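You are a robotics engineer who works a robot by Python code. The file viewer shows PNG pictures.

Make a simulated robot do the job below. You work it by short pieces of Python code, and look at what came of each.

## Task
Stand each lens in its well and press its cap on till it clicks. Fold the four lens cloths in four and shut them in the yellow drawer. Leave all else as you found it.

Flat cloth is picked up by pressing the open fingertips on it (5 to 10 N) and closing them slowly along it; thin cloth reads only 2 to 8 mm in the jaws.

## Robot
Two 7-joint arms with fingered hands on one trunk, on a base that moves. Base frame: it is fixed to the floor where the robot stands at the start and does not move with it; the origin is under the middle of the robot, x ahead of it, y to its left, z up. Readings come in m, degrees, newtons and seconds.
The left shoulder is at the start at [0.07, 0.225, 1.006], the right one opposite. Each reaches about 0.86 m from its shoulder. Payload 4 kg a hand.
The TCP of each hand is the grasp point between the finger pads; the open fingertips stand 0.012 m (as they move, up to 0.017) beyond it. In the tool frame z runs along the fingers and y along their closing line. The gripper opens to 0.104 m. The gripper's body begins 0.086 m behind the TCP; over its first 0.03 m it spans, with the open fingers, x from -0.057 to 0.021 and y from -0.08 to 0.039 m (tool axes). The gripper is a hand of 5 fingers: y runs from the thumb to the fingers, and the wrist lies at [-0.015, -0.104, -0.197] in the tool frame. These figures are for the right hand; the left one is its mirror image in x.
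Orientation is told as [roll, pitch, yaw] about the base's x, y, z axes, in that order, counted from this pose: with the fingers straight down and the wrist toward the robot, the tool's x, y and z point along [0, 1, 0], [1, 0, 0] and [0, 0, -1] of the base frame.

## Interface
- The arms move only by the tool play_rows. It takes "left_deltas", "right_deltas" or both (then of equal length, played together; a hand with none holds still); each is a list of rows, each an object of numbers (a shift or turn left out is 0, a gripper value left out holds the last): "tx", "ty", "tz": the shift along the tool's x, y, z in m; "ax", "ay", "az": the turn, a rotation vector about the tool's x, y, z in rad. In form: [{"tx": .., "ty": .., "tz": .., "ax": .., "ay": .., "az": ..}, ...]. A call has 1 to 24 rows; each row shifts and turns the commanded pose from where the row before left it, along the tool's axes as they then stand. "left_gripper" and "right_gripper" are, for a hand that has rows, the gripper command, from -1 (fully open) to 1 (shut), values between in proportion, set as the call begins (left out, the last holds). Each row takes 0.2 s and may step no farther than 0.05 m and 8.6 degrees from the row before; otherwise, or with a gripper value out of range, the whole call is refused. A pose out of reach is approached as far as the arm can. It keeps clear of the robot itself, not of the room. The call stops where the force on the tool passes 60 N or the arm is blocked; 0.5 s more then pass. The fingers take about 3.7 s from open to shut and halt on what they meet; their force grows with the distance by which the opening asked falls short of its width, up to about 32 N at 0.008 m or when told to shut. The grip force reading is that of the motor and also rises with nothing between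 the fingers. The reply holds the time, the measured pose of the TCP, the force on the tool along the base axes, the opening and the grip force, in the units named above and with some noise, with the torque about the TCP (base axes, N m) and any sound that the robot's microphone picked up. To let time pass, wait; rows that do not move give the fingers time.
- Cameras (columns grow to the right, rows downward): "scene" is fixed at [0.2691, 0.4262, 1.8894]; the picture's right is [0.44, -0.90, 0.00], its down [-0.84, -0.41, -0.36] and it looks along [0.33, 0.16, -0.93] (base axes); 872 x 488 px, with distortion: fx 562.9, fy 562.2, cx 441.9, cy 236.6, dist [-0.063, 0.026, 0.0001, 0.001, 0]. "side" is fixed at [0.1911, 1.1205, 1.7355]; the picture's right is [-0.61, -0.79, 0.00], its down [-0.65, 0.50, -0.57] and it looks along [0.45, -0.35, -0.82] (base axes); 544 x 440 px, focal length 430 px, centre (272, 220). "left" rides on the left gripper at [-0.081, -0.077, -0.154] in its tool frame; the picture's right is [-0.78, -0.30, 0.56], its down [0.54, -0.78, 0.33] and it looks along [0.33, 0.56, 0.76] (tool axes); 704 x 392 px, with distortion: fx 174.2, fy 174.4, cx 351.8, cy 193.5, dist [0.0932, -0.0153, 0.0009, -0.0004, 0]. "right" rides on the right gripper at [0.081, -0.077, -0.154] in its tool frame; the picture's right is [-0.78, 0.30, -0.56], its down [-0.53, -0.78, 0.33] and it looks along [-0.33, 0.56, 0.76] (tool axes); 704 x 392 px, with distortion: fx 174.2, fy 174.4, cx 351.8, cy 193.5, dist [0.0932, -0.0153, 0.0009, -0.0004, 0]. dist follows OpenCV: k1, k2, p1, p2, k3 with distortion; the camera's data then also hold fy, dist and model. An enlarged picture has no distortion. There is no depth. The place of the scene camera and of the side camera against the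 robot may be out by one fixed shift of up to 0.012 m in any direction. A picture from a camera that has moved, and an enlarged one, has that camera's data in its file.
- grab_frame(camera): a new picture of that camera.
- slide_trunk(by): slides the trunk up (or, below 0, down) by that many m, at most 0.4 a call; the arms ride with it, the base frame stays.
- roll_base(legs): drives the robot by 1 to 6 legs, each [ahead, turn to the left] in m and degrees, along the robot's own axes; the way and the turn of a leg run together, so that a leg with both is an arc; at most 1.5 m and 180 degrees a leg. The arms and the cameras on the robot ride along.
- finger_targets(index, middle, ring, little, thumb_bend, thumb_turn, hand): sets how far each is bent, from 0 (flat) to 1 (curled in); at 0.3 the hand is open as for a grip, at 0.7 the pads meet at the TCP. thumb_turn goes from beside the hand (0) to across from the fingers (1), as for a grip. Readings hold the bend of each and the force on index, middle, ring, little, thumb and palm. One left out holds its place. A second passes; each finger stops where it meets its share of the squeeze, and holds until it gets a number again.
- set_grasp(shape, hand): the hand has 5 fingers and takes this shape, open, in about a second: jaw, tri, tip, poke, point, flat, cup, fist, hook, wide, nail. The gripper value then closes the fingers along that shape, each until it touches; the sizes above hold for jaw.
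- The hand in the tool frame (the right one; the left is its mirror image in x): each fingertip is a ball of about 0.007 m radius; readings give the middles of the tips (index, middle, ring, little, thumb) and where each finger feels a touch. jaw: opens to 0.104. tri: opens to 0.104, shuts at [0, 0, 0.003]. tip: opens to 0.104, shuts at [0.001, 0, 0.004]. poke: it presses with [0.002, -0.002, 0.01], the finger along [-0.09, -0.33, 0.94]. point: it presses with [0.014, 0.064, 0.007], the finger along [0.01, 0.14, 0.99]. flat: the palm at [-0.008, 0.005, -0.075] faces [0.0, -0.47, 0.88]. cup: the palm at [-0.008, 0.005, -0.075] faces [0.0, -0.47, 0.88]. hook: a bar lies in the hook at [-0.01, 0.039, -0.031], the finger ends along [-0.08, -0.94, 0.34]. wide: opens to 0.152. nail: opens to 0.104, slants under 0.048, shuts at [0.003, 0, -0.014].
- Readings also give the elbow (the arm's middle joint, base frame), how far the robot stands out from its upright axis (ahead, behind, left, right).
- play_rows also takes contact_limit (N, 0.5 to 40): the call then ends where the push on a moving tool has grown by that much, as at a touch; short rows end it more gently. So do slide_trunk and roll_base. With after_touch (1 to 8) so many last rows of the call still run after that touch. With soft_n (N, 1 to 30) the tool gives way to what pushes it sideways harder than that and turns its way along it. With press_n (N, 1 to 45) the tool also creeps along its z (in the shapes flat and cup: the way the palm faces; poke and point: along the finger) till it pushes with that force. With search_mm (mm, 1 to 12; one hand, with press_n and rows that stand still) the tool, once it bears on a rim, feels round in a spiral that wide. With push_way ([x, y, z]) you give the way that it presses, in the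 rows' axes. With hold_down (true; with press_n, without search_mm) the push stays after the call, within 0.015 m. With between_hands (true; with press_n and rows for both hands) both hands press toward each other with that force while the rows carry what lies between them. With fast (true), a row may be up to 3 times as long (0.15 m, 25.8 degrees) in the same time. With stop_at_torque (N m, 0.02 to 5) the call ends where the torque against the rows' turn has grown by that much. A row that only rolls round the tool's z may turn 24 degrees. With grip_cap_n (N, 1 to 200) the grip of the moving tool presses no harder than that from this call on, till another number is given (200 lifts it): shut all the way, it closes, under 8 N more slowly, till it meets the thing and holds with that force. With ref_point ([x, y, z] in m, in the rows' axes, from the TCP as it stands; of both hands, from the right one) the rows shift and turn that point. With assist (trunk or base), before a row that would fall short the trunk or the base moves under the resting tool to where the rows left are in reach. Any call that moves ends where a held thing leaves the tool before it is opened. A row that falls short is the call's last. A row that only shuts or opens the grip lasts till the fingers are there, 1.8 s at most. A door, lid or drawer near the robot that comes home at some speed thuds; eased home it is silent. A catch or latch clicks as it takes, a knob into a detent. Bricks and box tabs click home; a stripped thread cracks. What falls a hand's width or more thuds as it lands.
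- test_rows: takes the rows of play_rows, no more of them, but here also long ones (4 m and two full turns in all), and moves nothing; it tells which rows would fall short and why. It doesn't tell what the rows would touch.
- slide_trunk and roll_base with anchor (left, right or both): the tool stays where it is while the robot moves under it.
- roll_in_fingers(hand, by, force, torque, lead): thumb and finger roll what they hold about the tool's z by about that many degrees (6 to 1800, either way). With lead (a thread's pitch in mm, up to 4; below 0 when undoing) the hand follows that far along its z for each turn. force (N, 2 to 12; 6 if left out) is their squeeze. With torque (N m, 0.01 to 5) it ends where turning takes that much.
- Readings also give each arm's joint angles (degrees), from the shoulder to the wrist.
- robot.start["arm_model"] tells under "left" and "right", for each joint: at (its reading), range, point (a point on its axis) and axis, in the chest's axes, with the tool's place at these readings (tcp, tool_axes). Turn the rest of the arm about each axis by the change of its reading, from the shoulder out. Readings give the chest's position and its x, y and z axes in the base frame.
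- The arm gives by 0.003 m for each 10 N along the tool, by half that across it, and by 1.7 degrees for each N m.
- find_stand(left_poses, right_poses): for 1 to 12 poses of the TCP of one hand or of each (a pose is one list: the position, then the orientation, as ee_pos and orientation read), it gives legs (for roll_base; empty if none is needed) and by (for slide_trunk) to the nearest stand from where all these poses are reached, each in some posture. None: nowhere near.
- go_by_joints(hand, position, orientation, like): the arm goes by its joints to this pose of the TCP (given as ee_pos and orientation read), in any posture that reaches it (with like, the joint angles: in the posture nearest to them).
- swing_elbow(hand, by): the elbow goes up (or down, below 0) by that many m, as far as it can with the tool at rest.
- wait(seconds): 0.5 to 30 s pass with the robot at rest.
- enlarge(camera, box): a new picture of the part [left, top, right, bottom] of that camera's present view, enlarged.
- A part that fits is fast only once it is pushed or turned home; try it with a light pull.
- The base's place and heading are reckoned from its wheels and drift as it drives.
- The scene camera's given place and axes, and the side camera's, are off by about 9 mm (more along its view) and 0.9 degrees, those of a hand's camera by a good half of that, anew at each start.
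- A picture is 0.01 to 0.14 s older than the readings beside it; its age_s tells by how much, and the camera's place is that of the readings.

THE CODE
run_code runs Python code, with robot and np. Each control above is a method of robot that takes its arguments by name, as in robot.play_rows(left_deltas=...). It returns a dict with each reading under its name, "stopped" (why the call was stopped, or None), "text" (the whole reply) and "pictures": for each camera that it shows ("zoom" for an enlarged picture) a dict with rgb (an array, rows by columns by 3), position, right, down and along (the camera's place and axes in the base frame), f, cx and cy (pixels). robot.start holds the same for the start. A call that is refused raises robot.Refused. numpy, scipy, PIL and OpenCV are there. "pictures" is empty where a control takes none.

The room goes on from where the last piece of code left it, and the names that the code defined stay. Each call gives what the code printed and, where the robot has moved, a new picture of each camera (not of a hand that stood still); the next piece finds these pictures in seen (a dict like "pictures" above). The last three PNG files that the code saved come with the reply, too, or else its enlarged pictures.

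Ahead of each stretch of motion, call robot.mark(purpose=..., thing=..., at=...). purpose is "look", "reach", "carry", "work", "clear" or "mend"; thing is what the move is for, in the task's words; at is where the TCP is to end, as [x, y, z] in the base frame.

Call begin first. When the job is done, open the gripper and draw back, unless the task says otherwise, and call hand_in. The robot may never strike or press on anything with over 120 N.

Request:
begin()

```text
The code runs in /workdir/runs/start0.
t: 0.0
left_ee_pos: [0.4684, 0.3931, 0.9457]
left_orientation: [0.1, 0.0, 0.1]
left_contact_force: [0.0, 0.0, 0.0]
left_ft_torque: [0.0, 0.0, 0.0]
left_grip_width: 0.1035
left_gripper_force: 0.0
left_shape: jaw
left_bend: [0.3, 0.3, 0.3, 0.3, 0.3, 0.97]
left_finger forces: [0.0, 0.1, 0.1, 0.0, 0.0, 0.1]
left_fingertips: [[-0.0063, 0.058, 0.0019], [0.0112, 0.059, 0.0047], [0.0274, 0.0598, -0.0001], [0.0424, 0.0572, -0.0199], [0.0001, -0.0597, 0.0019]]
left_joint angles: [45.3, 69.5, -7.8, 116.4, 72.0, -99.8, 27.7]
left_elbow: [0.168, 0.533, 0.937]
right_ee_pos: [0.5683, 0.0074, 0.8746]
right_orientation: [0.0, 0.0, 0.0]
right_contact_force: [0.0, 0.0, 0.0]
right_ft_torque: [0.0, 0.0, 0.0]
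right_grip_width: 0.1038
right_gripper_force: 0.1
right_shape: jaw
right_bend: [0.3, 0.3, 0.3, 0.3, 0.3, 0.97]
right_finger forces: [0.1, 0.0, 0.1, 0.1, 0.0, 0.0]
right_fingertips: [[0.0058, 0.0579, 0.0036], [-0.0114, 0.0589, 0.0037], [-0.0277, 0.0593, -0.0002], [-0.0429, 0.0568, -0.0191], [0.0003, -0.0588, 0.0019]]
right_joint angles: [84.6, 15.7, -71.8, 97.0, -130.1, 97.7, -108.3]
right_elbow: [0.392, -0.296, 0.982]
trunk travel left (down, up): [-0.501, 0.439]
robot x, y, heading: [0.0017, 0.0009, 0.1]
stands out: [0.64, 0.27, 0.61, 0.36]
chest position: [0.0002, 0.0002, 1.0062]
chest axes: [[1.0, 0.0, -0.0002], [0.0, 1.0, -0.0002], [0.0002, 0.0002, 1.0]]
at 0 s; pictures: scene, right, left, side
```

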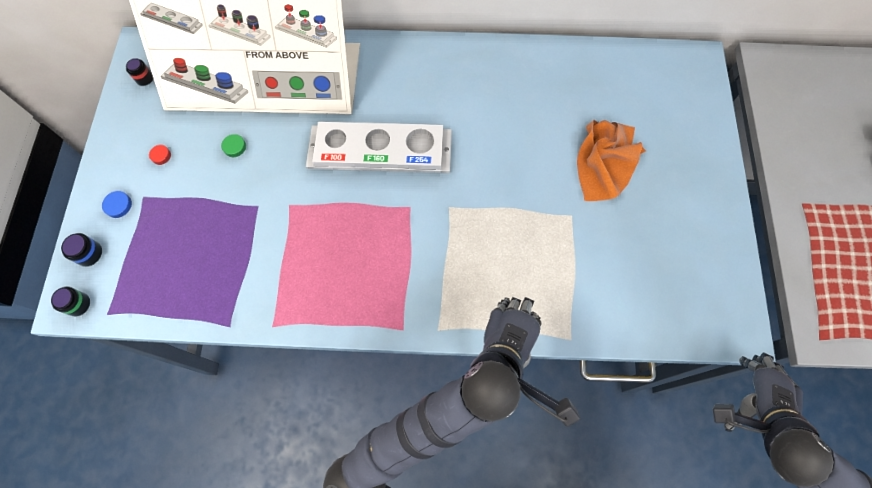

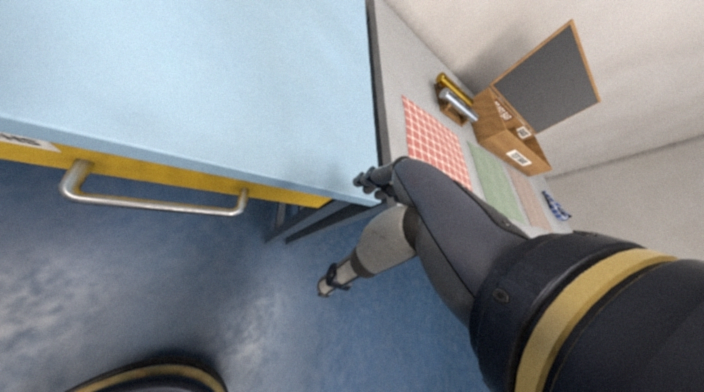

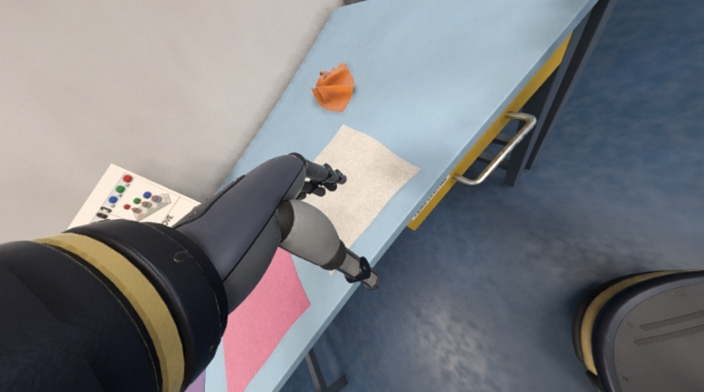

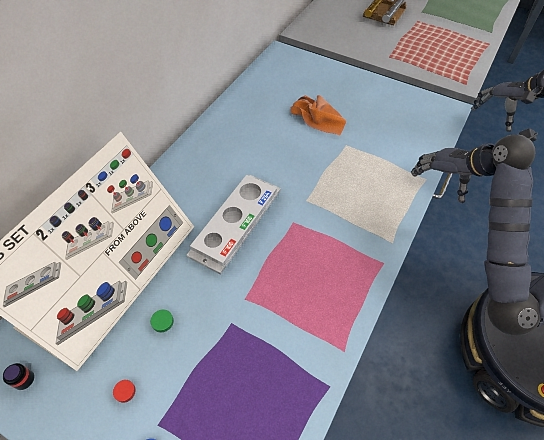

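```python
import pprint
print(robot.start.keys())
for k,v in robot.start['pictures'].items():
    print(k,{a:(b if a!='rgb' else b.shape) for a,b in v.items()})
pprint.pprint(robot.start['arm_model'])
r=robot.enlarge(camera='scene',box=[130,0,370,135])
r=robot.enlarge(camera='side',box=[0,120,210,380])
r=robot.enlarge(camera='scene',box=[20,120,260,340])
```

```text
dict_keys(['stopped', 'text', 't', 'left_ee_pos', 'left_orientation', 'left_contact_force', 'left_ft_torque', 'left_grip_width', 'left_gripper_force', 'left_shape', 'left_bend', 'left_finger forces', 'left_fingertips', 'left_joint angles', 'left_elbow', 'right_ee_pos', 'right_orientation', 'right_contact_force', 'right_ft_torque', 'right_grip_width', 'right_gripper_force', 'right_shape', 'right_bend', 'right_finger forces', 'right_fingertips', 'right_joint angles', 'right_elbow', 'trunk travel left (down, up)', 'robot x, y, heading', 'stands out', 'chest position', 'chest axes', 'pictures', 'arm_model'])
scene {'position': array([0.2691, 0.4262, 1.8894]), 'right': array([ 0.4357, -0.9001,  0.    ]), 'down': array([-0.8388, -0.4061, -0.3625]), 'along': array([ 0.3263,  0.158 , -0.932 ]), 'f': 562.9, 'cx': 441.9, 'cy': 236.6, 'fy': 562.2, 'dist': array([-0.063 ,  0.026 ,  0.0001,  0.001 ,  0.    ]), 'model': 'radial', 'age_s': 0.107, 'rgb': (488, 872, 3)}
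right {'position': array([0.4918, 0.0888, 1.0284]), 'right': array([ 0.2957, -0.7762,  0.5568]), 'down': array([-0.7767, -0.5347, -0.3328]), 'along': array([ 0.5561, -0.3341, -0.761 ]), 'f': 174.2, 'cx': 351.8, 'cy': 193.5, 'fy': 174.4, 'dist': array([ 0.0932, -0.0153,  0.0009, -0.0004,  0.    ]), 'model': 'radial', 'age_s': 0.098, 'rgb': (392, 704, 3)}
left {'position': array([0.39  , 0.3126, 1.0997]), 'right': array([-0.2949, -0.7748, -0.5591]), 'down': array([-0.7772,  0.5349, -0.3315]), 'along': array([ 0.556 ,  0.3367, -0.76  ]), 'f': 174.2, 'cx': 351.8, 'cy': 193.5, 'fy': 174.4, 'dist': array([ 0.0932, -0.0153,  0.0009, -0.0004,  0.    ]), 'model': 'radial', 'age_s': 0.096, 'rgb': (392, 704, 3)}
side {'position': array([0.1911, 1.1205, 1.7355]), 'right': array([-0.615 , -0.7885,  0.    ]), 'down': array([-0.6467,  0.5044, -0.5721]), 'along': array([ 0.4511, -0.3519, -0.8202]), 'f': 430.4, 'cx': 272.0, 'cy': 220.0, 'age_s': 0.095, 'rgb': (440, 544, 3)}
{'left': {'at': [45.34, 69.47, -7.78, 116.36, 71.95, -99.84, 27.67],
          'axis': [[0.0, -1.0, -0.0002],
                   [0.7028, -0.0001, 0.7114],
                   [-0.2495, -0.9365, 0.2463],
                   [0.5648, -0.3474, -0.7485],
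                   [-0.594, 0.4585, -0.661],
                   [-0.3697, -0.8853, -0.2819],
                   [-0.6024, -0.0026, 0.7982]],
          'point': [[0.0698, 0.1548, 0.0001],
                    [0.0698, 0.2248, 0.0001],
                    [0.0945, 0.3175, -0.0243],
                    [0.1679, 0.5329, -0.0689],
                    [0.2383, 0.5038, -0.0022],
                    [0.3635, 0.4071, 0.1371],
                    [0.3966, 0.4073, 0.0932]],
          'range': [[-66.0, 170.0],
                    [-23.0, 147.0],
                    [-147.0, 147.0],
                    [2.0, 144.0],
                    [-164.0, 164.0],
                    [-115.0, 115.0],
                    [-172.0, 172.0]],
          'slides': [False, False, False, False, False, False, False],
          'tcp': [0.4681, 0.3927, -0.0601],
          'tool_axes': [[-0.0011, 1.0, 0.0025],
                        [1.0, 0.0011, 0.0008],
                        [0.0008, 0.0025, -1.0]]},
 'right': {'at': [84.55, 15.74, -71.85, 96.96, -130.09, 97.71, -108.32],
           'axis': [[0.0, -1.0, -0.0002],
                    [-0.0948, 0.0002, -0.9955],
                    [0.9582, -0.2713, -0.0913],
                    [0.0059, -0.3001, 0.9539],
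                    [0.1679, 0.9407, 0.2948],
                    [-0.7579, 0.3144, -0.5715],
                    [0.6021, 0.0001, -0.7984]],
           'point': [[0.0698, -0.1552, 0.0001],
                     [0.0698, -0.2252, 0.0],
                     [0.1647, -0.252, -0.009],
                     [0.3918, -0.2964, -0.0244],
                     [0.4281, -0.2063, 0.0038],
                     [0.4635, -0.008, 0.0659],
                     [0.4966, -0.008, 0.022]],
           'range': [[-66.0, 170.0],
                     [-23.0, 147.0],
                     [-147.0, 147.0],
                     [2.0, 144.0],
                     [-164.0, 164.0],
                     [-115.0, 115.0],
                     [-172.0, 172.0]],
           'slides': [False, False, False, False, False, False, False],
           'tcp': [0.568, 0.0071, -0.1313],
           'tool_axes': [[0.0, 1.0, 0.0001],
                         [1.0, 0.0, 0.0003],
                         [0.0003, 0.0001, -1.0]]}}
at 0 s; pictures: 002_zoom.png, 003_zoom.png, 004_zoom.png
```

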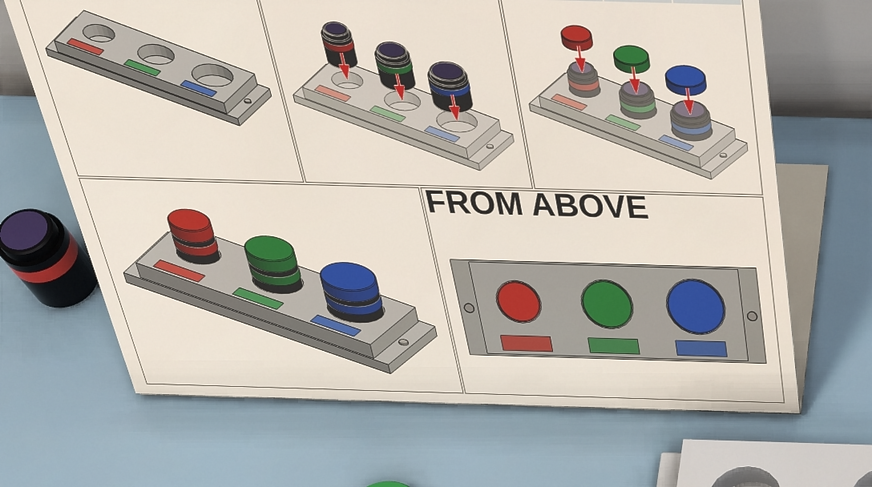

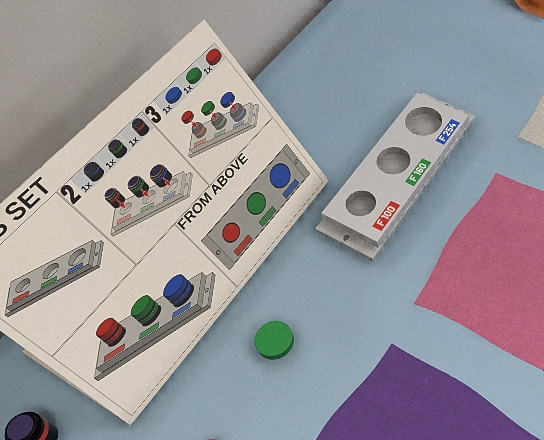

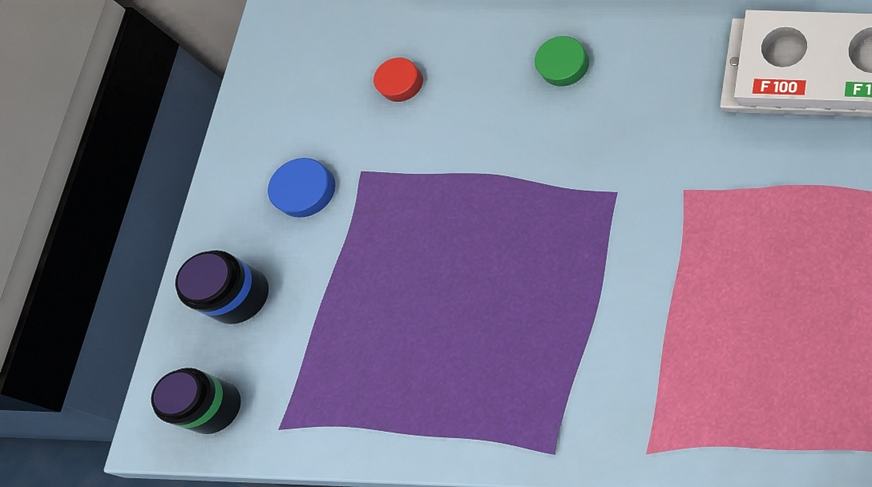

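```python
r=robot.enlarge(camera='scene',box=[530,100,700,215])
r=robot.enlarge(camera='side',box=[270,70,370,150])
r=robot.enlarge(camera='left',box=[380,0,640,260])
```

```text
at 0 s; pictures: 005_zoom.png, 006_zoom.png, 007_zoom.png
```

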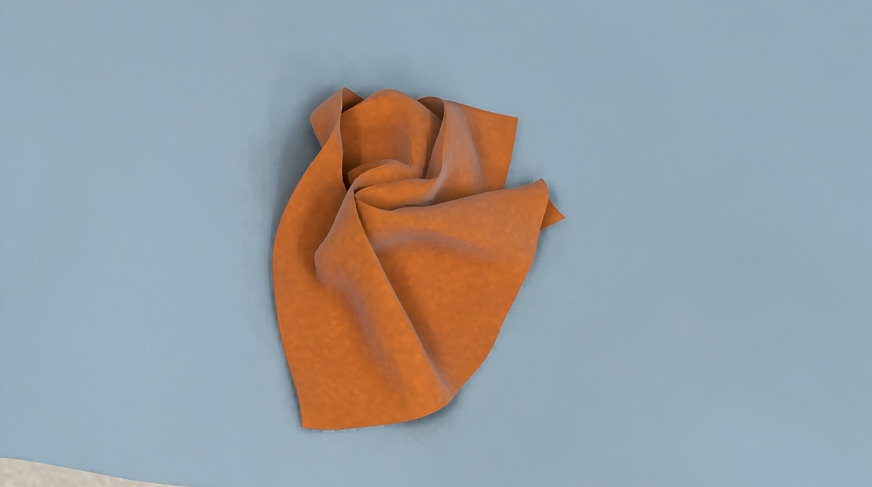

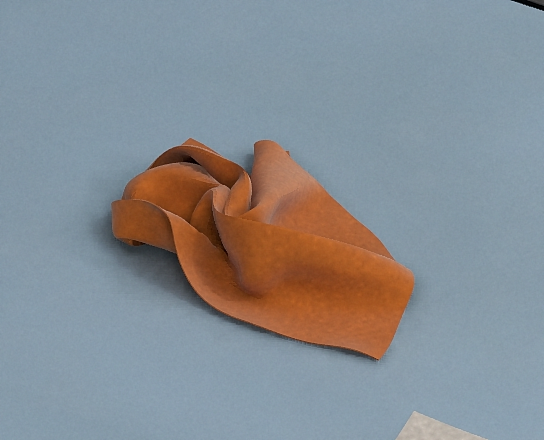

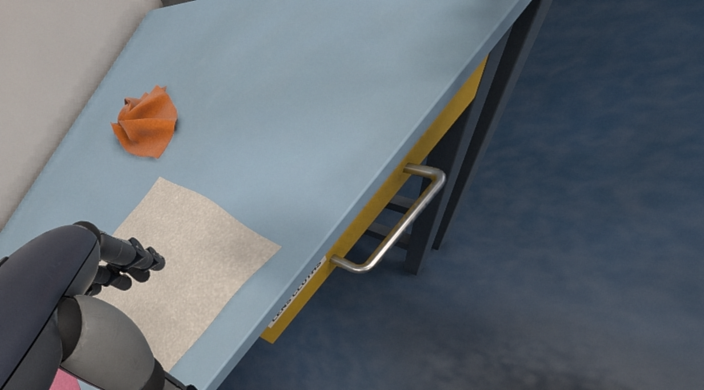

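```python
r=robot.enlarge(camera='right',box=[0,90,380,290])
r=robot.enlarge(camera='right',box=[370,0,650,260])
r=robot.enlarge(camera='left',box=[395,150,475,240])
```

```text
at 0 s; pictures: 008_zoom.png, 009_zoom.png, 010_zoom.png
```

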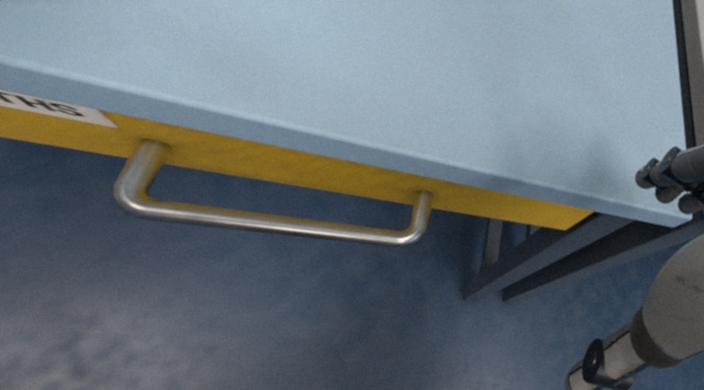

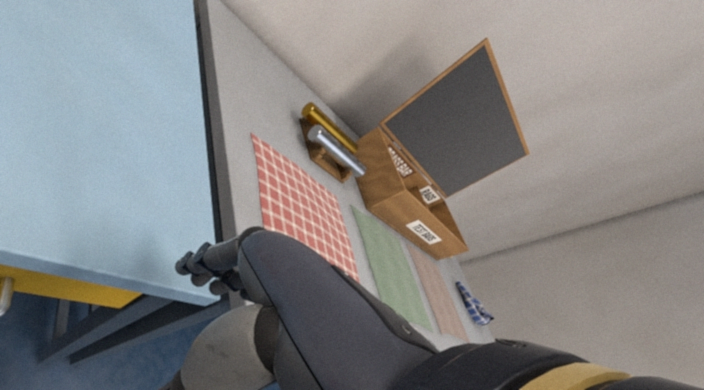

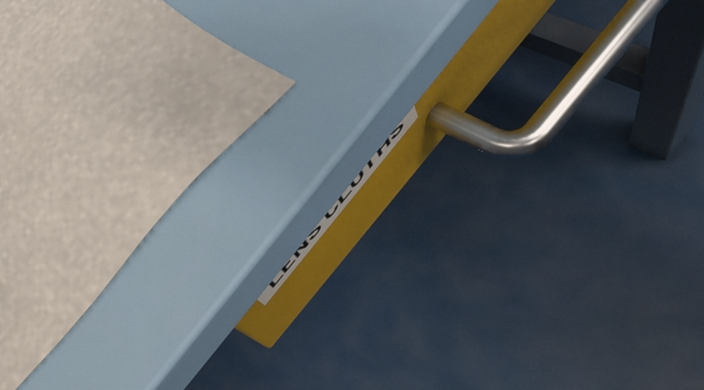

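```python
import cv2, numpy as np
from PIL import Image, ImageDraw
from scipy.spatial.transform import Rotation as Rot
np.set_printoptions(precision=4,suppress=True,linewidth=160)
def Kof(p): return np.array([[p['f'],0,p['cx']],[0,p.get('fy',p['f']),p['cy']],[0,0,1.]])
def Rof(p): return np.array([p['right'],p['down'],p['along']],float)  # rows
def ray(p,uv):
    uv=np.array(uv,float).reshape(-1,1,2)
    d=p.get('dist',None)
    if d is None: d=np.zeros(5)
    n=cv2.undistortPointsIter(uv,Kof(p),np.array(d,float),None,None,(3,50,1e-9)).reshape(-1,2)
    v=np.c_[n,np.ones(len(n))]@Rof(p)
    v/=np.linalg.norm(v,axis=1,keepdims=True)
    return v[0] if len(v)==1 else v
def onz(p,uv,z):
    v=np.atleast_2d(ray(p,uv)); o=np.array(p['position'])
    P=o+v*((z-o[2])/v[:,2])[:,None]
    return P[0] if len(P)==1 else P
def proj(p,P):
    P=np.atleast_2d(np.array(P,float)); c=(P-p['position'])@Rof(p).T
    d=p.get('dist',None)
    if d is None: d=np.zeros(5)
    uv,_=cv2.projectPoints(c,np.zeros(3),np.zeros(3),Kof(p),np.array(d,float))
    uv=uv.reshape(-1,2)
    return uv[0] if len(uv)==1 else uv
def tri(obs):
    A=np.zeros((3,3));b=np.zeros(3);L=[]
    for p,uv in obs:
        v=ray(p,uv);M=np.eye(3)-np.outer(v,v);A+=M;b+=M@p['position'];L.append((M,p['position']))
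    X=np.linalg.solve(A,b)
    return X,[round(float(np.linalg.norm(M@(X-o))),4) for M,o in L]
S0=robot.start['pictures']
sc,sd,lf,rt=S0['scene'],S0['side'],S0['left'],S0['right']
def crop(p,box,s,name):
    im=Image.fromarray(p['rgb']).crop(box); im=im.resize((im.width*s,im.height*s),Image.BICUBIC); im.save(name)
print('white far-left',tri([(sc,(449,207)),(sd,(307,200))]))
print('white far-right',tri([(sc,(572,215)),(sd,(346,146)),(lf,(344,124))]))
print('white near-right',tri([(sc,(571,339)),(lf,(419.5,169))]))
print('white near-left',tri([(sc,(438,329)),(sd,(393,242))]))
print('pink FL',tri([(sc,(289,204)),(sd,(245,299))]))
print('pink FR',tri([(sc,(410,207)),(sd,(294,222))]))
print('pink NR',tri([(sc,(404,331)),(sd,(384,263)),(lf,(310,305))]))
print('pink NL',tri([(sc,(272,326)),(sd,(345,351))]))
print('purple FR',tri([(sc,(258,206)),(sd,(232,323))]))
print('purple NR',tri([(sc,(230,327)),(sd,(331,386))]))
print('purple FL',tri([(sc,(143,197)),(sd,(158,426))]))
```

```text
white far-left (array([0.6943, 0.6187, 0.8305]), [0.0103, 0.0103])
white far-right (array([0.7892, 0.3858, 0.8201]), [0.0136, 0.0162, 0.0029])
white near-right (array([0.5624, 0.2974, 0.8121]), [0.0048, 0.0048])
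white near-left (array([0.4621, 0.5302, 0.8201]), [0.0066, 0.0066])
pink FL (array([0.558 , 0.9175, 0.8382]), [0.0066, 0.0066])
pink FR (array([0.6603, 0.6912, 0.8298]), [0.0096, 0.0096])
pink NR (array([0.4342, 0.5904, 0.8214]), [0.0034, 0.007, 0.0049])
pink NL (array([0.3301, 0.8183, 0.83  ]), [0.0025, 0.0025])
purple FR (array([0.5274, 0.9732, 0.8394]), [0.0051, 0.0051])
purple NR (array([0.2939, 0.8901, 0.8316]), [0.0009, 0.0009])
purple FL (array([0.4406, 1.2008, 0.847 ]), [0.0021, 0.0021])
at 0 s; pictures: none, as the robot has not moved
```

```python
def zoom(cam,box):
    r=robot.enlarge(camera=cam,box=[int(b) for b in box]); p=r['pictures']['zoom']; p['cam']=cam; return p
z=zoom('scene',[290,100,470,200])
print({a:(b if a!='rgb' else b.shape) for a,b in z.items()})
z2=zoom('side',[170,165,300,280])
print({a:(b if a!='rgb' else b.shape) for a,b in z2.items()})
Zh_sc,Zh_sd=z,z2
```

```text
{'position': array([0.2691, 0.4262, 1.8894]), 'right': array([ 0.4357, -0.9001,  0.    ]), 'down': array([-0.8388, -0.4061, -0.3625]), 'along': array([ 0.3263,  0.158 , -0.932 ]), 'f': 2704.4, 'cx': 736.6, 'cy': 663.0, 'age_s': 0.107, 'rgb': (487, 872, 3), 'cam': 'scene'}
{'position': array([0.1911, 1.1205, 1.7355]), 'right': array([-0.615 , -0.7885,  0.    ]), 'down': array([-0.6467,  0.5044, -0.5721]), 'along': array([ 0.4511, -0.3519, -0.8202]), 'f': 1646.6, 'cx': 413.6, 'cy': 210.4, 'age_s': 0.095, 'rgb': (440, 544, 3), 'cam': 'side'}
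at 0 s; pictures: 011_zoom.png, 012_zoom.png
```

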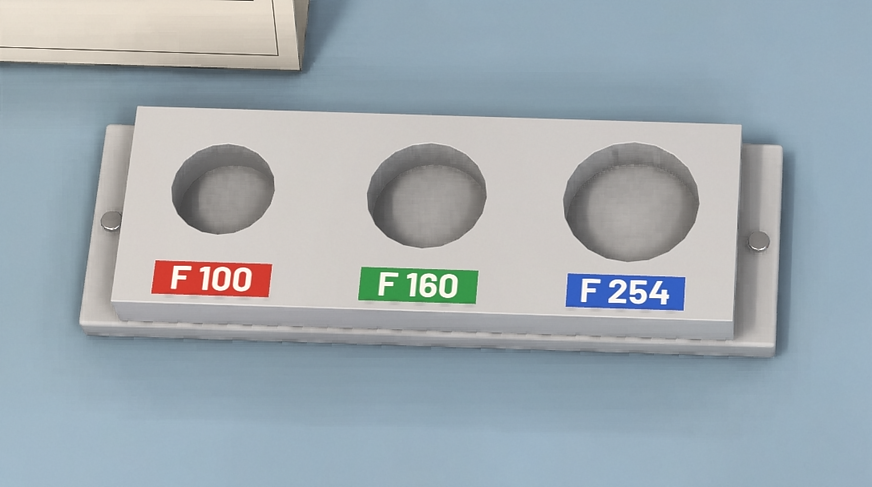

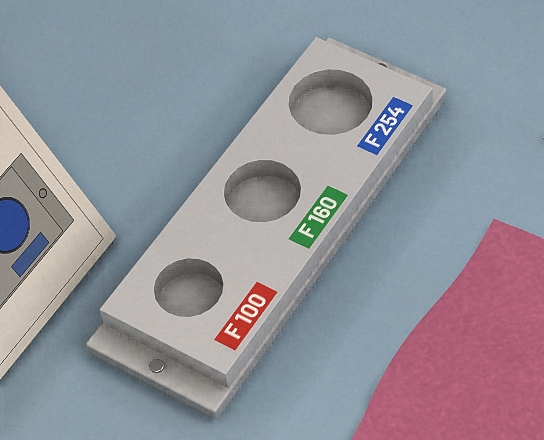

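```python
SZ={'scene':(872,488),'side':(544,440),'left':(704,392),'right':(704,392)}
def zoom_at(cam,uv,k=6):
    W,H=SZ[cam]; w=W/k; h=H/k
    l=min(max(uv[0]-w/2,0),W-w); t=min(max(uv[1]-h/2,0),H-h)
    return zoom(cam,[l,t,l+w,t+h])
def tozoom(p,z,uv):
    return proj(z,np.array(p['position'])+ray(p,uv))
def montage(items,name,half=60,s=2,cols=6):
    # items: (pic,uv,label,marks)
    n=len(items); rows=(n+cols-1)//cols; T=2*half*s
    M=Image.new('RGB',(cols*(T+4),rows*(T+4)),'white')
    for i,(p,uv,lab) in enumerate(items):
        c=np.round(uv).astype(int)
        im=Image.fromarray(p['rgb']).crop((c[0]-half,c[1]-half,c[0]+half,c[1]+half)).resize((T,T),Image.BICUBIC)
        d=ImageDraw.Draw(im); x=(uv[0]-c[0]+half+.5)*s; y=(uv[1]-c[1]+half+.5)*s
        for a,b in (((x-14,y),(x-4,y)),((x+4,y),(x+14,y)),((x,y-14),(x,y-4)),((x,y+4),(x,y+14))): d.line([a,b],fill=(0,255,0))
        d.text((3,3),lab,fill=(255,255,0))
        M.paste(im,((i%cols)*(T+4),(i//cols)*(T+4)))
    M.save(name)
def corner(z,uv,cuv,R=28):
    # cloth corner near uv; cuv: a point toward the cloth's middle
    img=cv2.GaussianBlur(z['rgb'],(0,0),0.8); lab=cv2.cvtColor(img,cv2.COLOR_RGB2LAB).astype(float)
    d=np.array(uv)-np.array(cuv); d/=np.linalg.norm(d)
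    def samp(q):
        q=np.round(q).astype(int); q[0]=np.clip(q[0],3,lab.shape[1]-4); q[1]=np.clip(q[1],3,lab.shape[0]-4); return lab[q[1]-3:q[1]+4,q[0]-3:q[0]+4].reshape(-1,3).mean(0)
    ci=samp(uv-d*30); co=samp(uv+d*20)
    w=np.array([0.3,1,1]); e=(ci-co)*w
    s=((lab-co)*w)@e/(e@e)
    yy,xx=np.mgrid[:lab.shape[0],:lab.shape[1]]
    m=(s>0.5)&((xx-uv[0])**2+(yy-uv[1])**2<R*R)
    sco=(xx*d[0]+yy*d[1])[m]; k=sco>=sco.max()-0.7
    return np.array([xx[m][k].mean(),yy[m][k].mean()])+d*0.8
rough={'wFL':{'scene':(449,207),'side':(307,200)},'wFR':{'scene':(572,215),'side':(346,146),'left':(344,124)},
'wNR':{'scene':(571,339),'left':(419.5,169)},'wNL':{'scene':(438,329),'side':(393,242)},
'pFL':{'scene':(289,204),'side':(245,299)},'pFR':{'scene':(410,207),'side':(294,222)},'pNR':{'scene':(404,331),'side':(384,263),'left':(310,305)},'pNL':{'scene':(272,326),'side':(345,351)},
'uFR':{'scene':(258,206),'side':(232,323)},'uNR':{'scene':(230,327),'side':(331,386)},'uFL':{'scene':(143,197),'side':(158,426)},'uNL':{'scene':(107,314)},
'oN':{'scene':(584,201),'side':(340,135),'left':(343,112)}}
cen={'w':[0.627,0.458,0.82],'p':[0.495,0.754,0.83],'u':[0.37,1.04,0.835],'o':[0.87,0.37,0.82]}
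OBS={}; items=[]
for k,v in rough.items():
    for cam,uv in v.items():
        z=zoom_at(cam,uv); q=tozoom(S0[cam],z,uv); c=proj(z,cen[k[0]])
        q2=corner(z,q,c); OBS.setdefault(k,{})[cam]=(z,q2); items.append((z,q2,k+' '+cam))
montage(items,'m.png',half=40,s=2,cols=7)
```

```text
at 0 s; pictures: m.png
```

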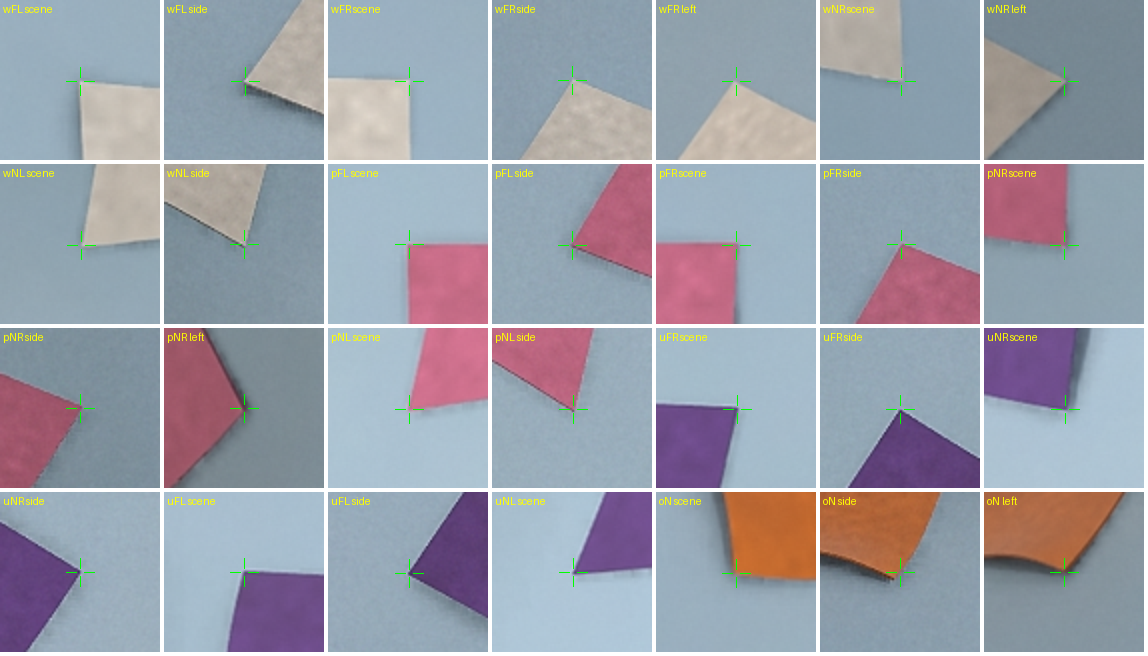

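```python
R0=np.array([[0,1,0],[1,0,0],[0,0,-1.]]).T  # columns: tool x,y,z in base
def Rori(o): return Rot.from_euler('xyz',o,degrees=True).as_matrix()@R0
def oriR(R): return Rot.from_matrix(R@R0.T).as_euler('xyz',degrees=True)
def pose(r,h): return np.array(r[h+'_ee_pos'],float),Rori(r[h+'_orientation'])
def tips(r,h):
    p,R=pose(r,h); return p+np.array(r[h+'_fingertips'])@R.T
def draw(p,P,name,r=3,col=(0,255,0),s=1):
    im=Image.fromarray(p['rgb']); 
    if s!=1: im=im.resize((im.width*s,im.height*s),Image.BICUBIC)
    d=ImageDraw.Draw(im)
    for q in np.atleast_2d(proj(p,P)):
        q=(q+.5)*s; d.ellipse([q[0]-r,q[1]-r,q[0]+r,q[1]+r],outline=col)
    if name: im.save(name)
    return im
ims=[];ZT={}
for cam in ('scene','side'):
    for h in ('left','right'):
        T=tips(robot.start,h); uv=proj(S0[cam],T.mean(0)); z=zoom_at(cam,uv,k=6 if cam=='scene' else 5); ZT[cam,h]=z
        ims.append(draw(z,T,None))
M=Image.new('RGB',(872*2,490));M.paste(ims[0],(0,0));M.paste(ims[1],(872,0));M.save('a.png')
M=Image.new('RGB',(544*2,440));M.paste(ims[2],(0,0));M.paste(ims[3],(544,0));M.save('b.png')
```

```text
at 0 s; pictures: a.png, b.png
```

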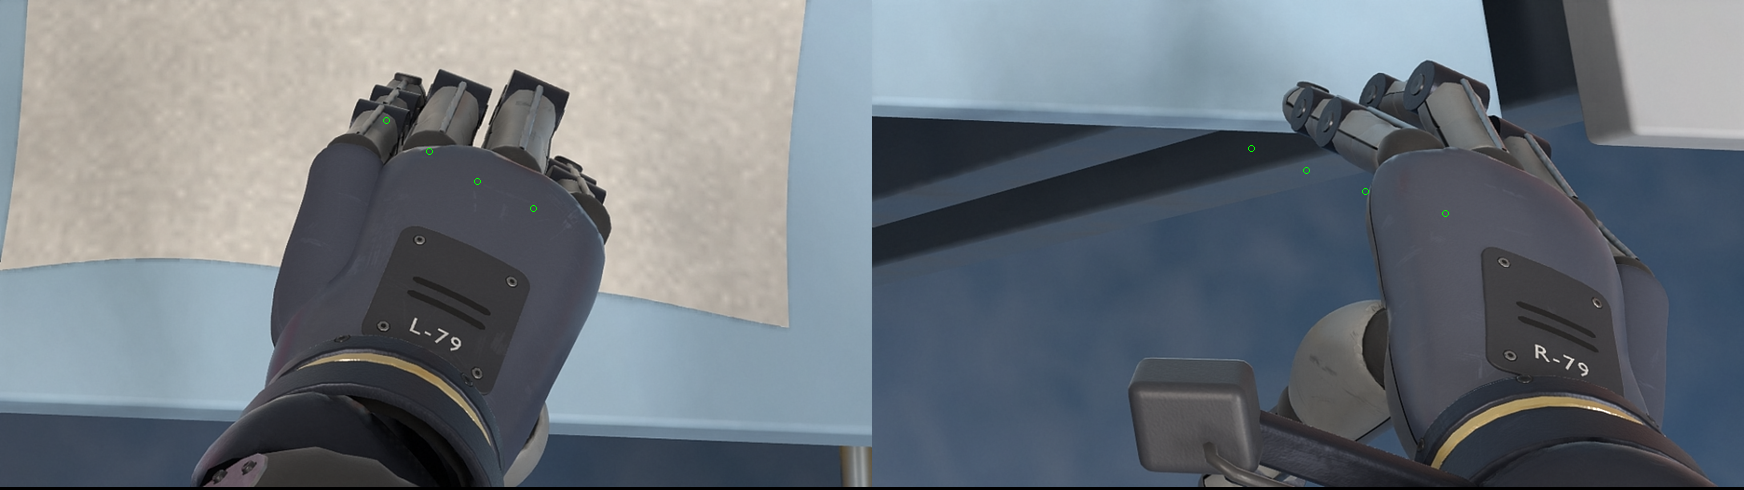

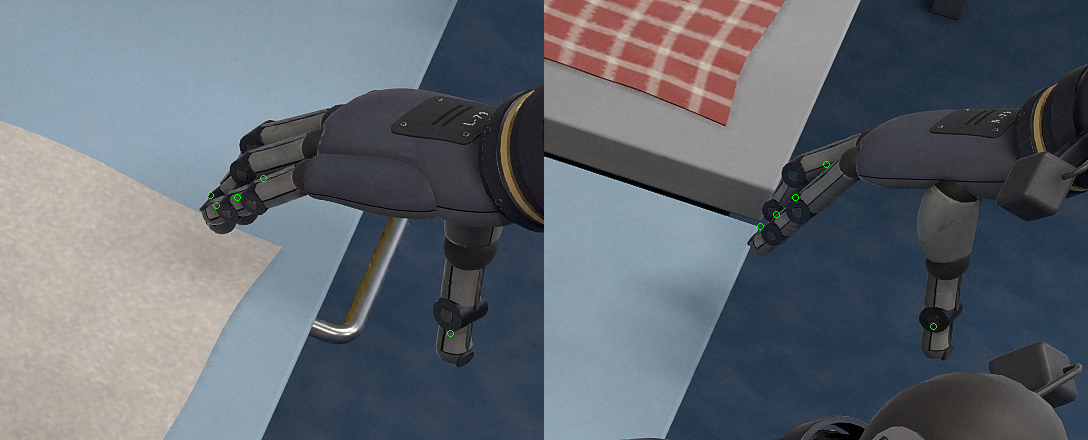

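```python
ims=[]
for h in ('left','right'):
    T=tips(robot.start,h); z=zoom(h,[200,140,500,310]); ZT[h,h]=z; draw(z,T,h+'.png')
items=[]
rough2={'cFL':{'scene':(802,203),'side':(417,21),'right':(402,95)},'cNL':{'scene':(819,339),'side':(464,83)},'cFR':{'side':(389,59)}}
for k,v in rough2.items():
    for cam,uv in v.items():
        z=zoom_at(cam,uv); q=tozoom(S0[cam],z,uv); items.append((z,q,k+' '+cam))
montage(items,'m.png',half=60,s=2,cols=6)
```

```text
at 0 s; pictures: left.png, right.png, m.png
```

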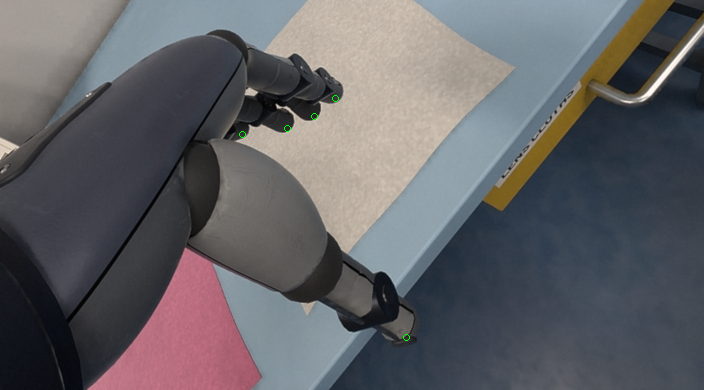

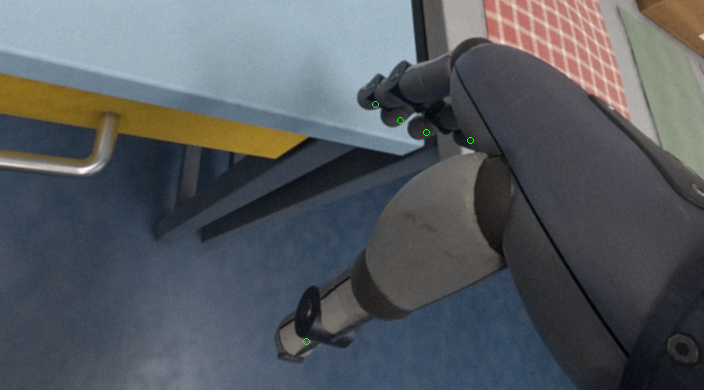

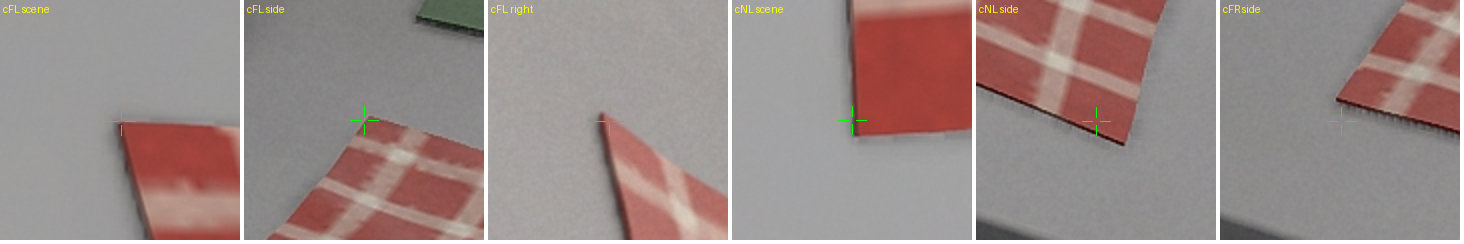

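```python
from scipy.optimize import least_squares
OBS['cFL']={'scene':(items[0][0],items[0][1]+[0,.5]),'side':(items[5][0],items[5][1]+[-1.5,-11.5]),'right':(items[2][0],items[2][1]+[-3,-4])}
OBS['cNL']={'scene':(items[3][0],items[3][1]+[1.5,7]),'side':(items[4][0],items[4][1]+[14,11])}
OBS['hFL']={'scene':(Zh_sc,(137,106)),'side':(Zh_sd,(100,310.5))}
OBS['hFR']={'scene':(Zh_sc,(741,125)),'side':(Zh_sd,(316.5,37))}
OBS['hNR']={'scene':(Zh_sc,(733,321.5)),'side':(Zh_sd,(432,88))}
OBS['hNL']={'scene':(Zh_sc,(111,301)),'side':(Zh_sd,(224.5,375))}
OBS['wNL']['left']=(ZT['left','left'],(306,317))
TL,TR=tips(robot.start,'left'),tips(robot.start,'right')
KN=[(ZT['side','left'],(452,352),TL[4],3),(ZT['side','right'],(390,347),TR[4],3),(ZT['side','right'],(213,246),TR[0],3),(ZT['scene','right'],(423,103),TR[0],5),
(ZT['left','left'],(331,93),TL[0],2),(ZT['left','left'],(309,110),TL[1],2),(ZT['left','left'],(281,121),TL[2],2),(ZT['left','left'],(401,329),TL[4],3),
(ZT['right','right'],(371,98),TR[0],2),(ZT['right','right'],(394,114),TR[1],2),(ZT['right','right'],(420,128),TR[2],2),(ZT['right','right'],(295,340),TR[4],3)]
CAMS=['scene','side','left','right']
CAL={c:np.zeros(6) for c in CAMS}
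def corr(p,c=None,cam=None):
    # correction in the camera's own axes: shift (3), rotation (3)
    if c is None: c=CAL[cam or p['cam']]
    R=Rof(p); q=dict(p); q['position']=np.array(p['position'])+c[:3]@R
    R2=Rot.from_rotvec(c[3:]).as_matrix()@R
    q['right'],q['down'],q['along']=R2
    return q
for c in CAMS: S0[c]['cam']=c
plane=lambda k:k[0] in 'wpu'
def BA(OBS,KN,zprior=None,verbose=True):
    keys=[k for k in OBS if len(OBS[k])>1]
    X0=np.array([tri([(corr(z),uv) for z,uv in OBS[k].values()])[0] for k in keys])
    def res(x,ret=False):
        C={c:x[6*i:6*i+6] for i,c in enumerate(CAMS)}; zt=x[24]; zh=x[25]; X=x[26:].reshape(-1,3); r=[];lab=[]
        for c in CAMS:
            s=np.array([.008,.008,.011,.009,.009,.009])*(1 if c in('scene','side') else .45)
            r+=list(C[c]/s); lab+=[c]*6
        for k,P in zip(keys,X):
            for nm,(z,uv) in OBS[k].items():
                e=(proj(corr(z,C[z['cam']]),P)-uv)/(1.5 if z['cam'] in('scene','side') else z['f']*0.0025); r+=list(e); lab+=[k+nm]*2
            if plane(k): r.append((P[2]-zt)/0.001); lab.append(k+'z')
            if k[0]=='h': r.append((P[2]-zh)/0.0003); lab.append(k+'z')
        for z,uv,P,s in KN: r+=list((proj(corr(z,C[z['cam']]),P)-uv)/s); lab+=['kn'+z['cam']]*2
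        if zprior: r.append((zt-zprior[0])/zprior[1]); lab.append('zp')
        return (np.array(r),lab) if ret else np.array(r)
    x0=np.r_[np.concatenate([CAL[c] for c in CAMS]),0.82,0.85,X0.ravel()]
    s=least_squares(res,x0,loss='soft_l1',f_scale=2,x_scale=0.01)
    cov=np.linalg.inv(s.jac.T@s.jac); sd_=np.sqrt(np.diag(cov))
    for i,c in enumerate(CAMS): CAL[c]=s.x[6*i:6*i+6]
    r,lab=res(s.x,True)
    if verbose:
        print('rms',np.sqrt((r**2).mean()),[(l,round(v,1)) for l,v in zip(lab,r) if abs(v)>2])
        for i,c in enumerate(CAMS): print(c,CAL[c],sd_[6*i:6*i+6])
        print('zt',s.x[24],sd_[24],'zh',s.x[25])
    return {k:P for k,P in zip(keys,s.x[26:].reshape(-1,3))},s.x[24],s.x[25],{k:v for k,v in zip(keys,sd_[26:].reshape(-1,3))}
PT,zt,zh,SD=BA(OBS,KN)
for k in PT: print(k,PT[k],SD[k])
```

```text
rms 0.5128922943781085 [('scene', np.float64(2.1)), ('scene', np.float64(-2.0))]
scene [ 0.0016 -0.0029  0.0226  0.0107  0.0018 -0.0181] [0.0031 0.0047 0.0042 0.0045 0.0028 0.0023]
side [-0.0046 -0.0032 -0.011  -0.0044  0.0009  0.001 ] [0.0047 0.0031 0.006  0.0028 0.0031 0.0024]
left [ 0.0022  0.0028 -0.0044  0.0006 -0.0045 -0.0019] [0.0011 0.001  0.0013 0.0031 0.0042 0.0028]
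right [ 0.003   0.0025  0.0033 -0.     -0.0024 -0.001 ] [0.001  0.001  0.0019 0.0036 0.0037 0.0036]
zt 0.8234002312288963 0.0018024080272959597 zh 0.8516318781223297
wFL [0.6973 0.6173 0.8241] [0.0019 0.0019 0.002 ]
wFR [0.7848 0.3841 0.8231] [0.0021 0.0011 0.0019]
wNR [0.5471 0.2979 0.8235] [0.0012 0.0009 0.002 ]
wNL [0.4593 0.5314 0.8236] [0.001  0.0014 0.0018]
pFL [0.5655 0.9166 0.8235] [0.0019 0.0035 0.002 ]
pFR [0.6651 0.6884 0.8231] [0.0019 0.0023 0.002 ]
pNR [0.433  0.5897 0.8228] [0.0011 0.0017 0.0018]
pNL [0.3329 0.8181 0.8233] [0.0016 0.0029 0.002 ]
uFR [0.5372 0.9726 0.8234] [0.002  0.0038 0.002 ]
uNR [0.2986 0.8904 0.8234] [0.0018 0.0033 0.002 ]
uFL [0.4532 1.2078 0.8234] [0.0023 0.0053 0.002 ]
oN [0.8238 0.3726 0.8268] [0.0024 0.0011 0.0021]
cFL [ 1.0121 -0.0411  0.8218] [0.0036 0.0021 0.0025]
cNL [ 0.7423 -0.1328  0.8216] [0.0024 0.0028 0.003 ]
hFL [0.75   0.9457 0.8516] [0.0026 0.0038 0.0021]
hFR [0.8514 0.7018 0.8517] [0.0028 0.0025 0.0021]
hNR [0.7632 0.6648 0.8516] [0.0023 0.0022 0.0021]
hNL [0.6618 0.9089 0.8516] [0.0022 0.0035 0.0021]
at 0 s; pictures: none, as the robot has not moved
```

```python
ZL={}
ZL['gb']=zoom('scene',[10,228,175,320])
ZL['caps']=zoom('scene',[90,128,255,222])
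ZL['r']=zoom('scene',[70,30,215,112])
```

```text
at 0 s; pictures: 053_zoom.png, 054_zoom.png, 055_zoom.png
```

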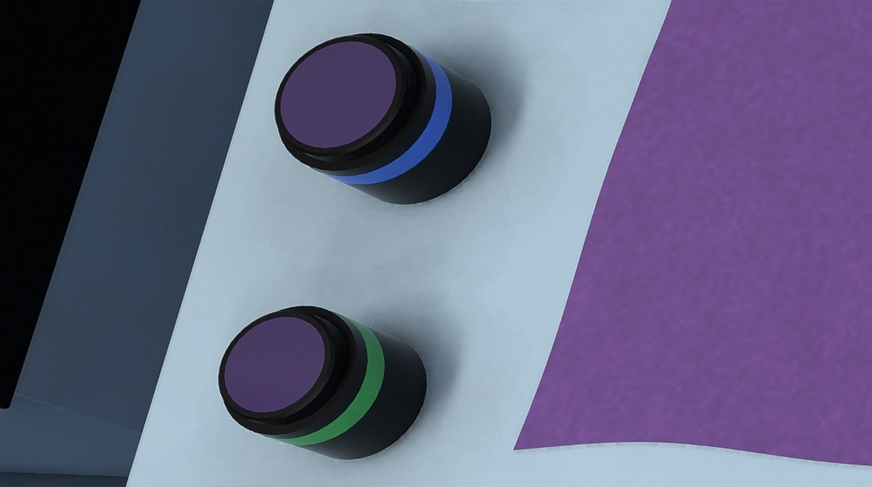

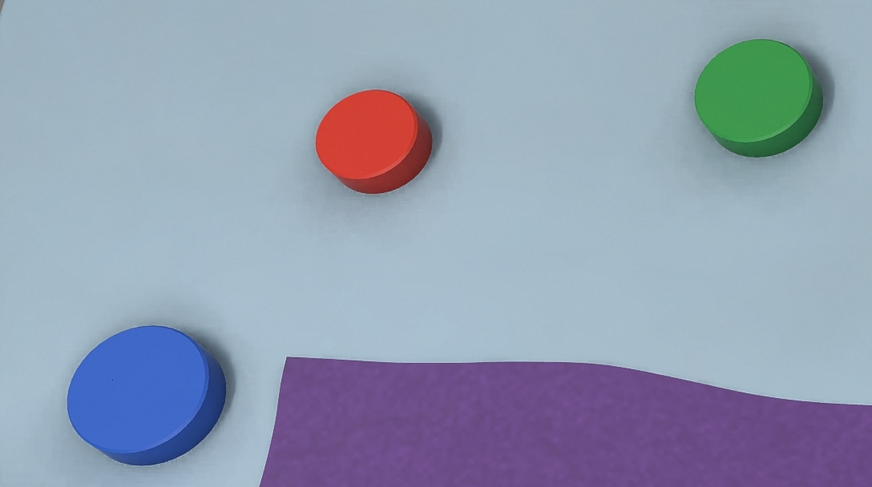

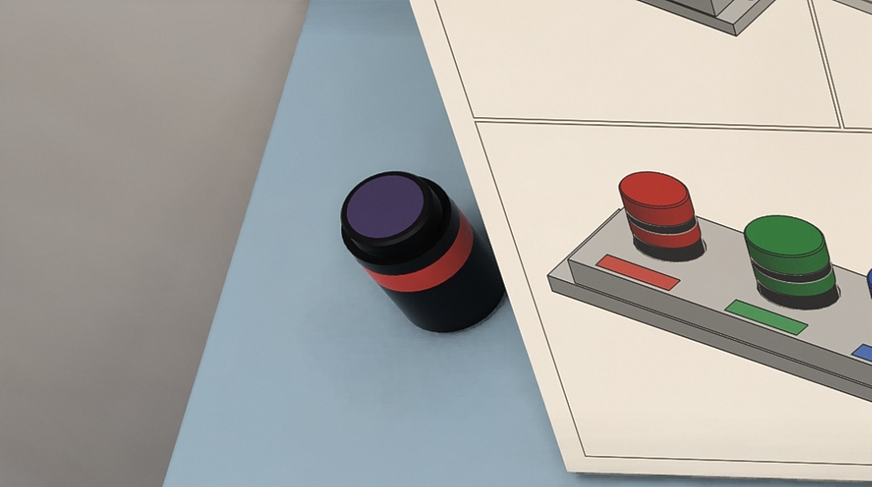

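```python
ZL['r_s']=zoom('side',[0,335,91,408])
ZL['capr_s']=zoom('side',[85,365,176,439])
ZL['capg_s']=zoom('side',[115,285,206,358])
```

```text
at 0 s; pictures: 056_zoom.png, 057_zoom.png, 058_zoom.png
```

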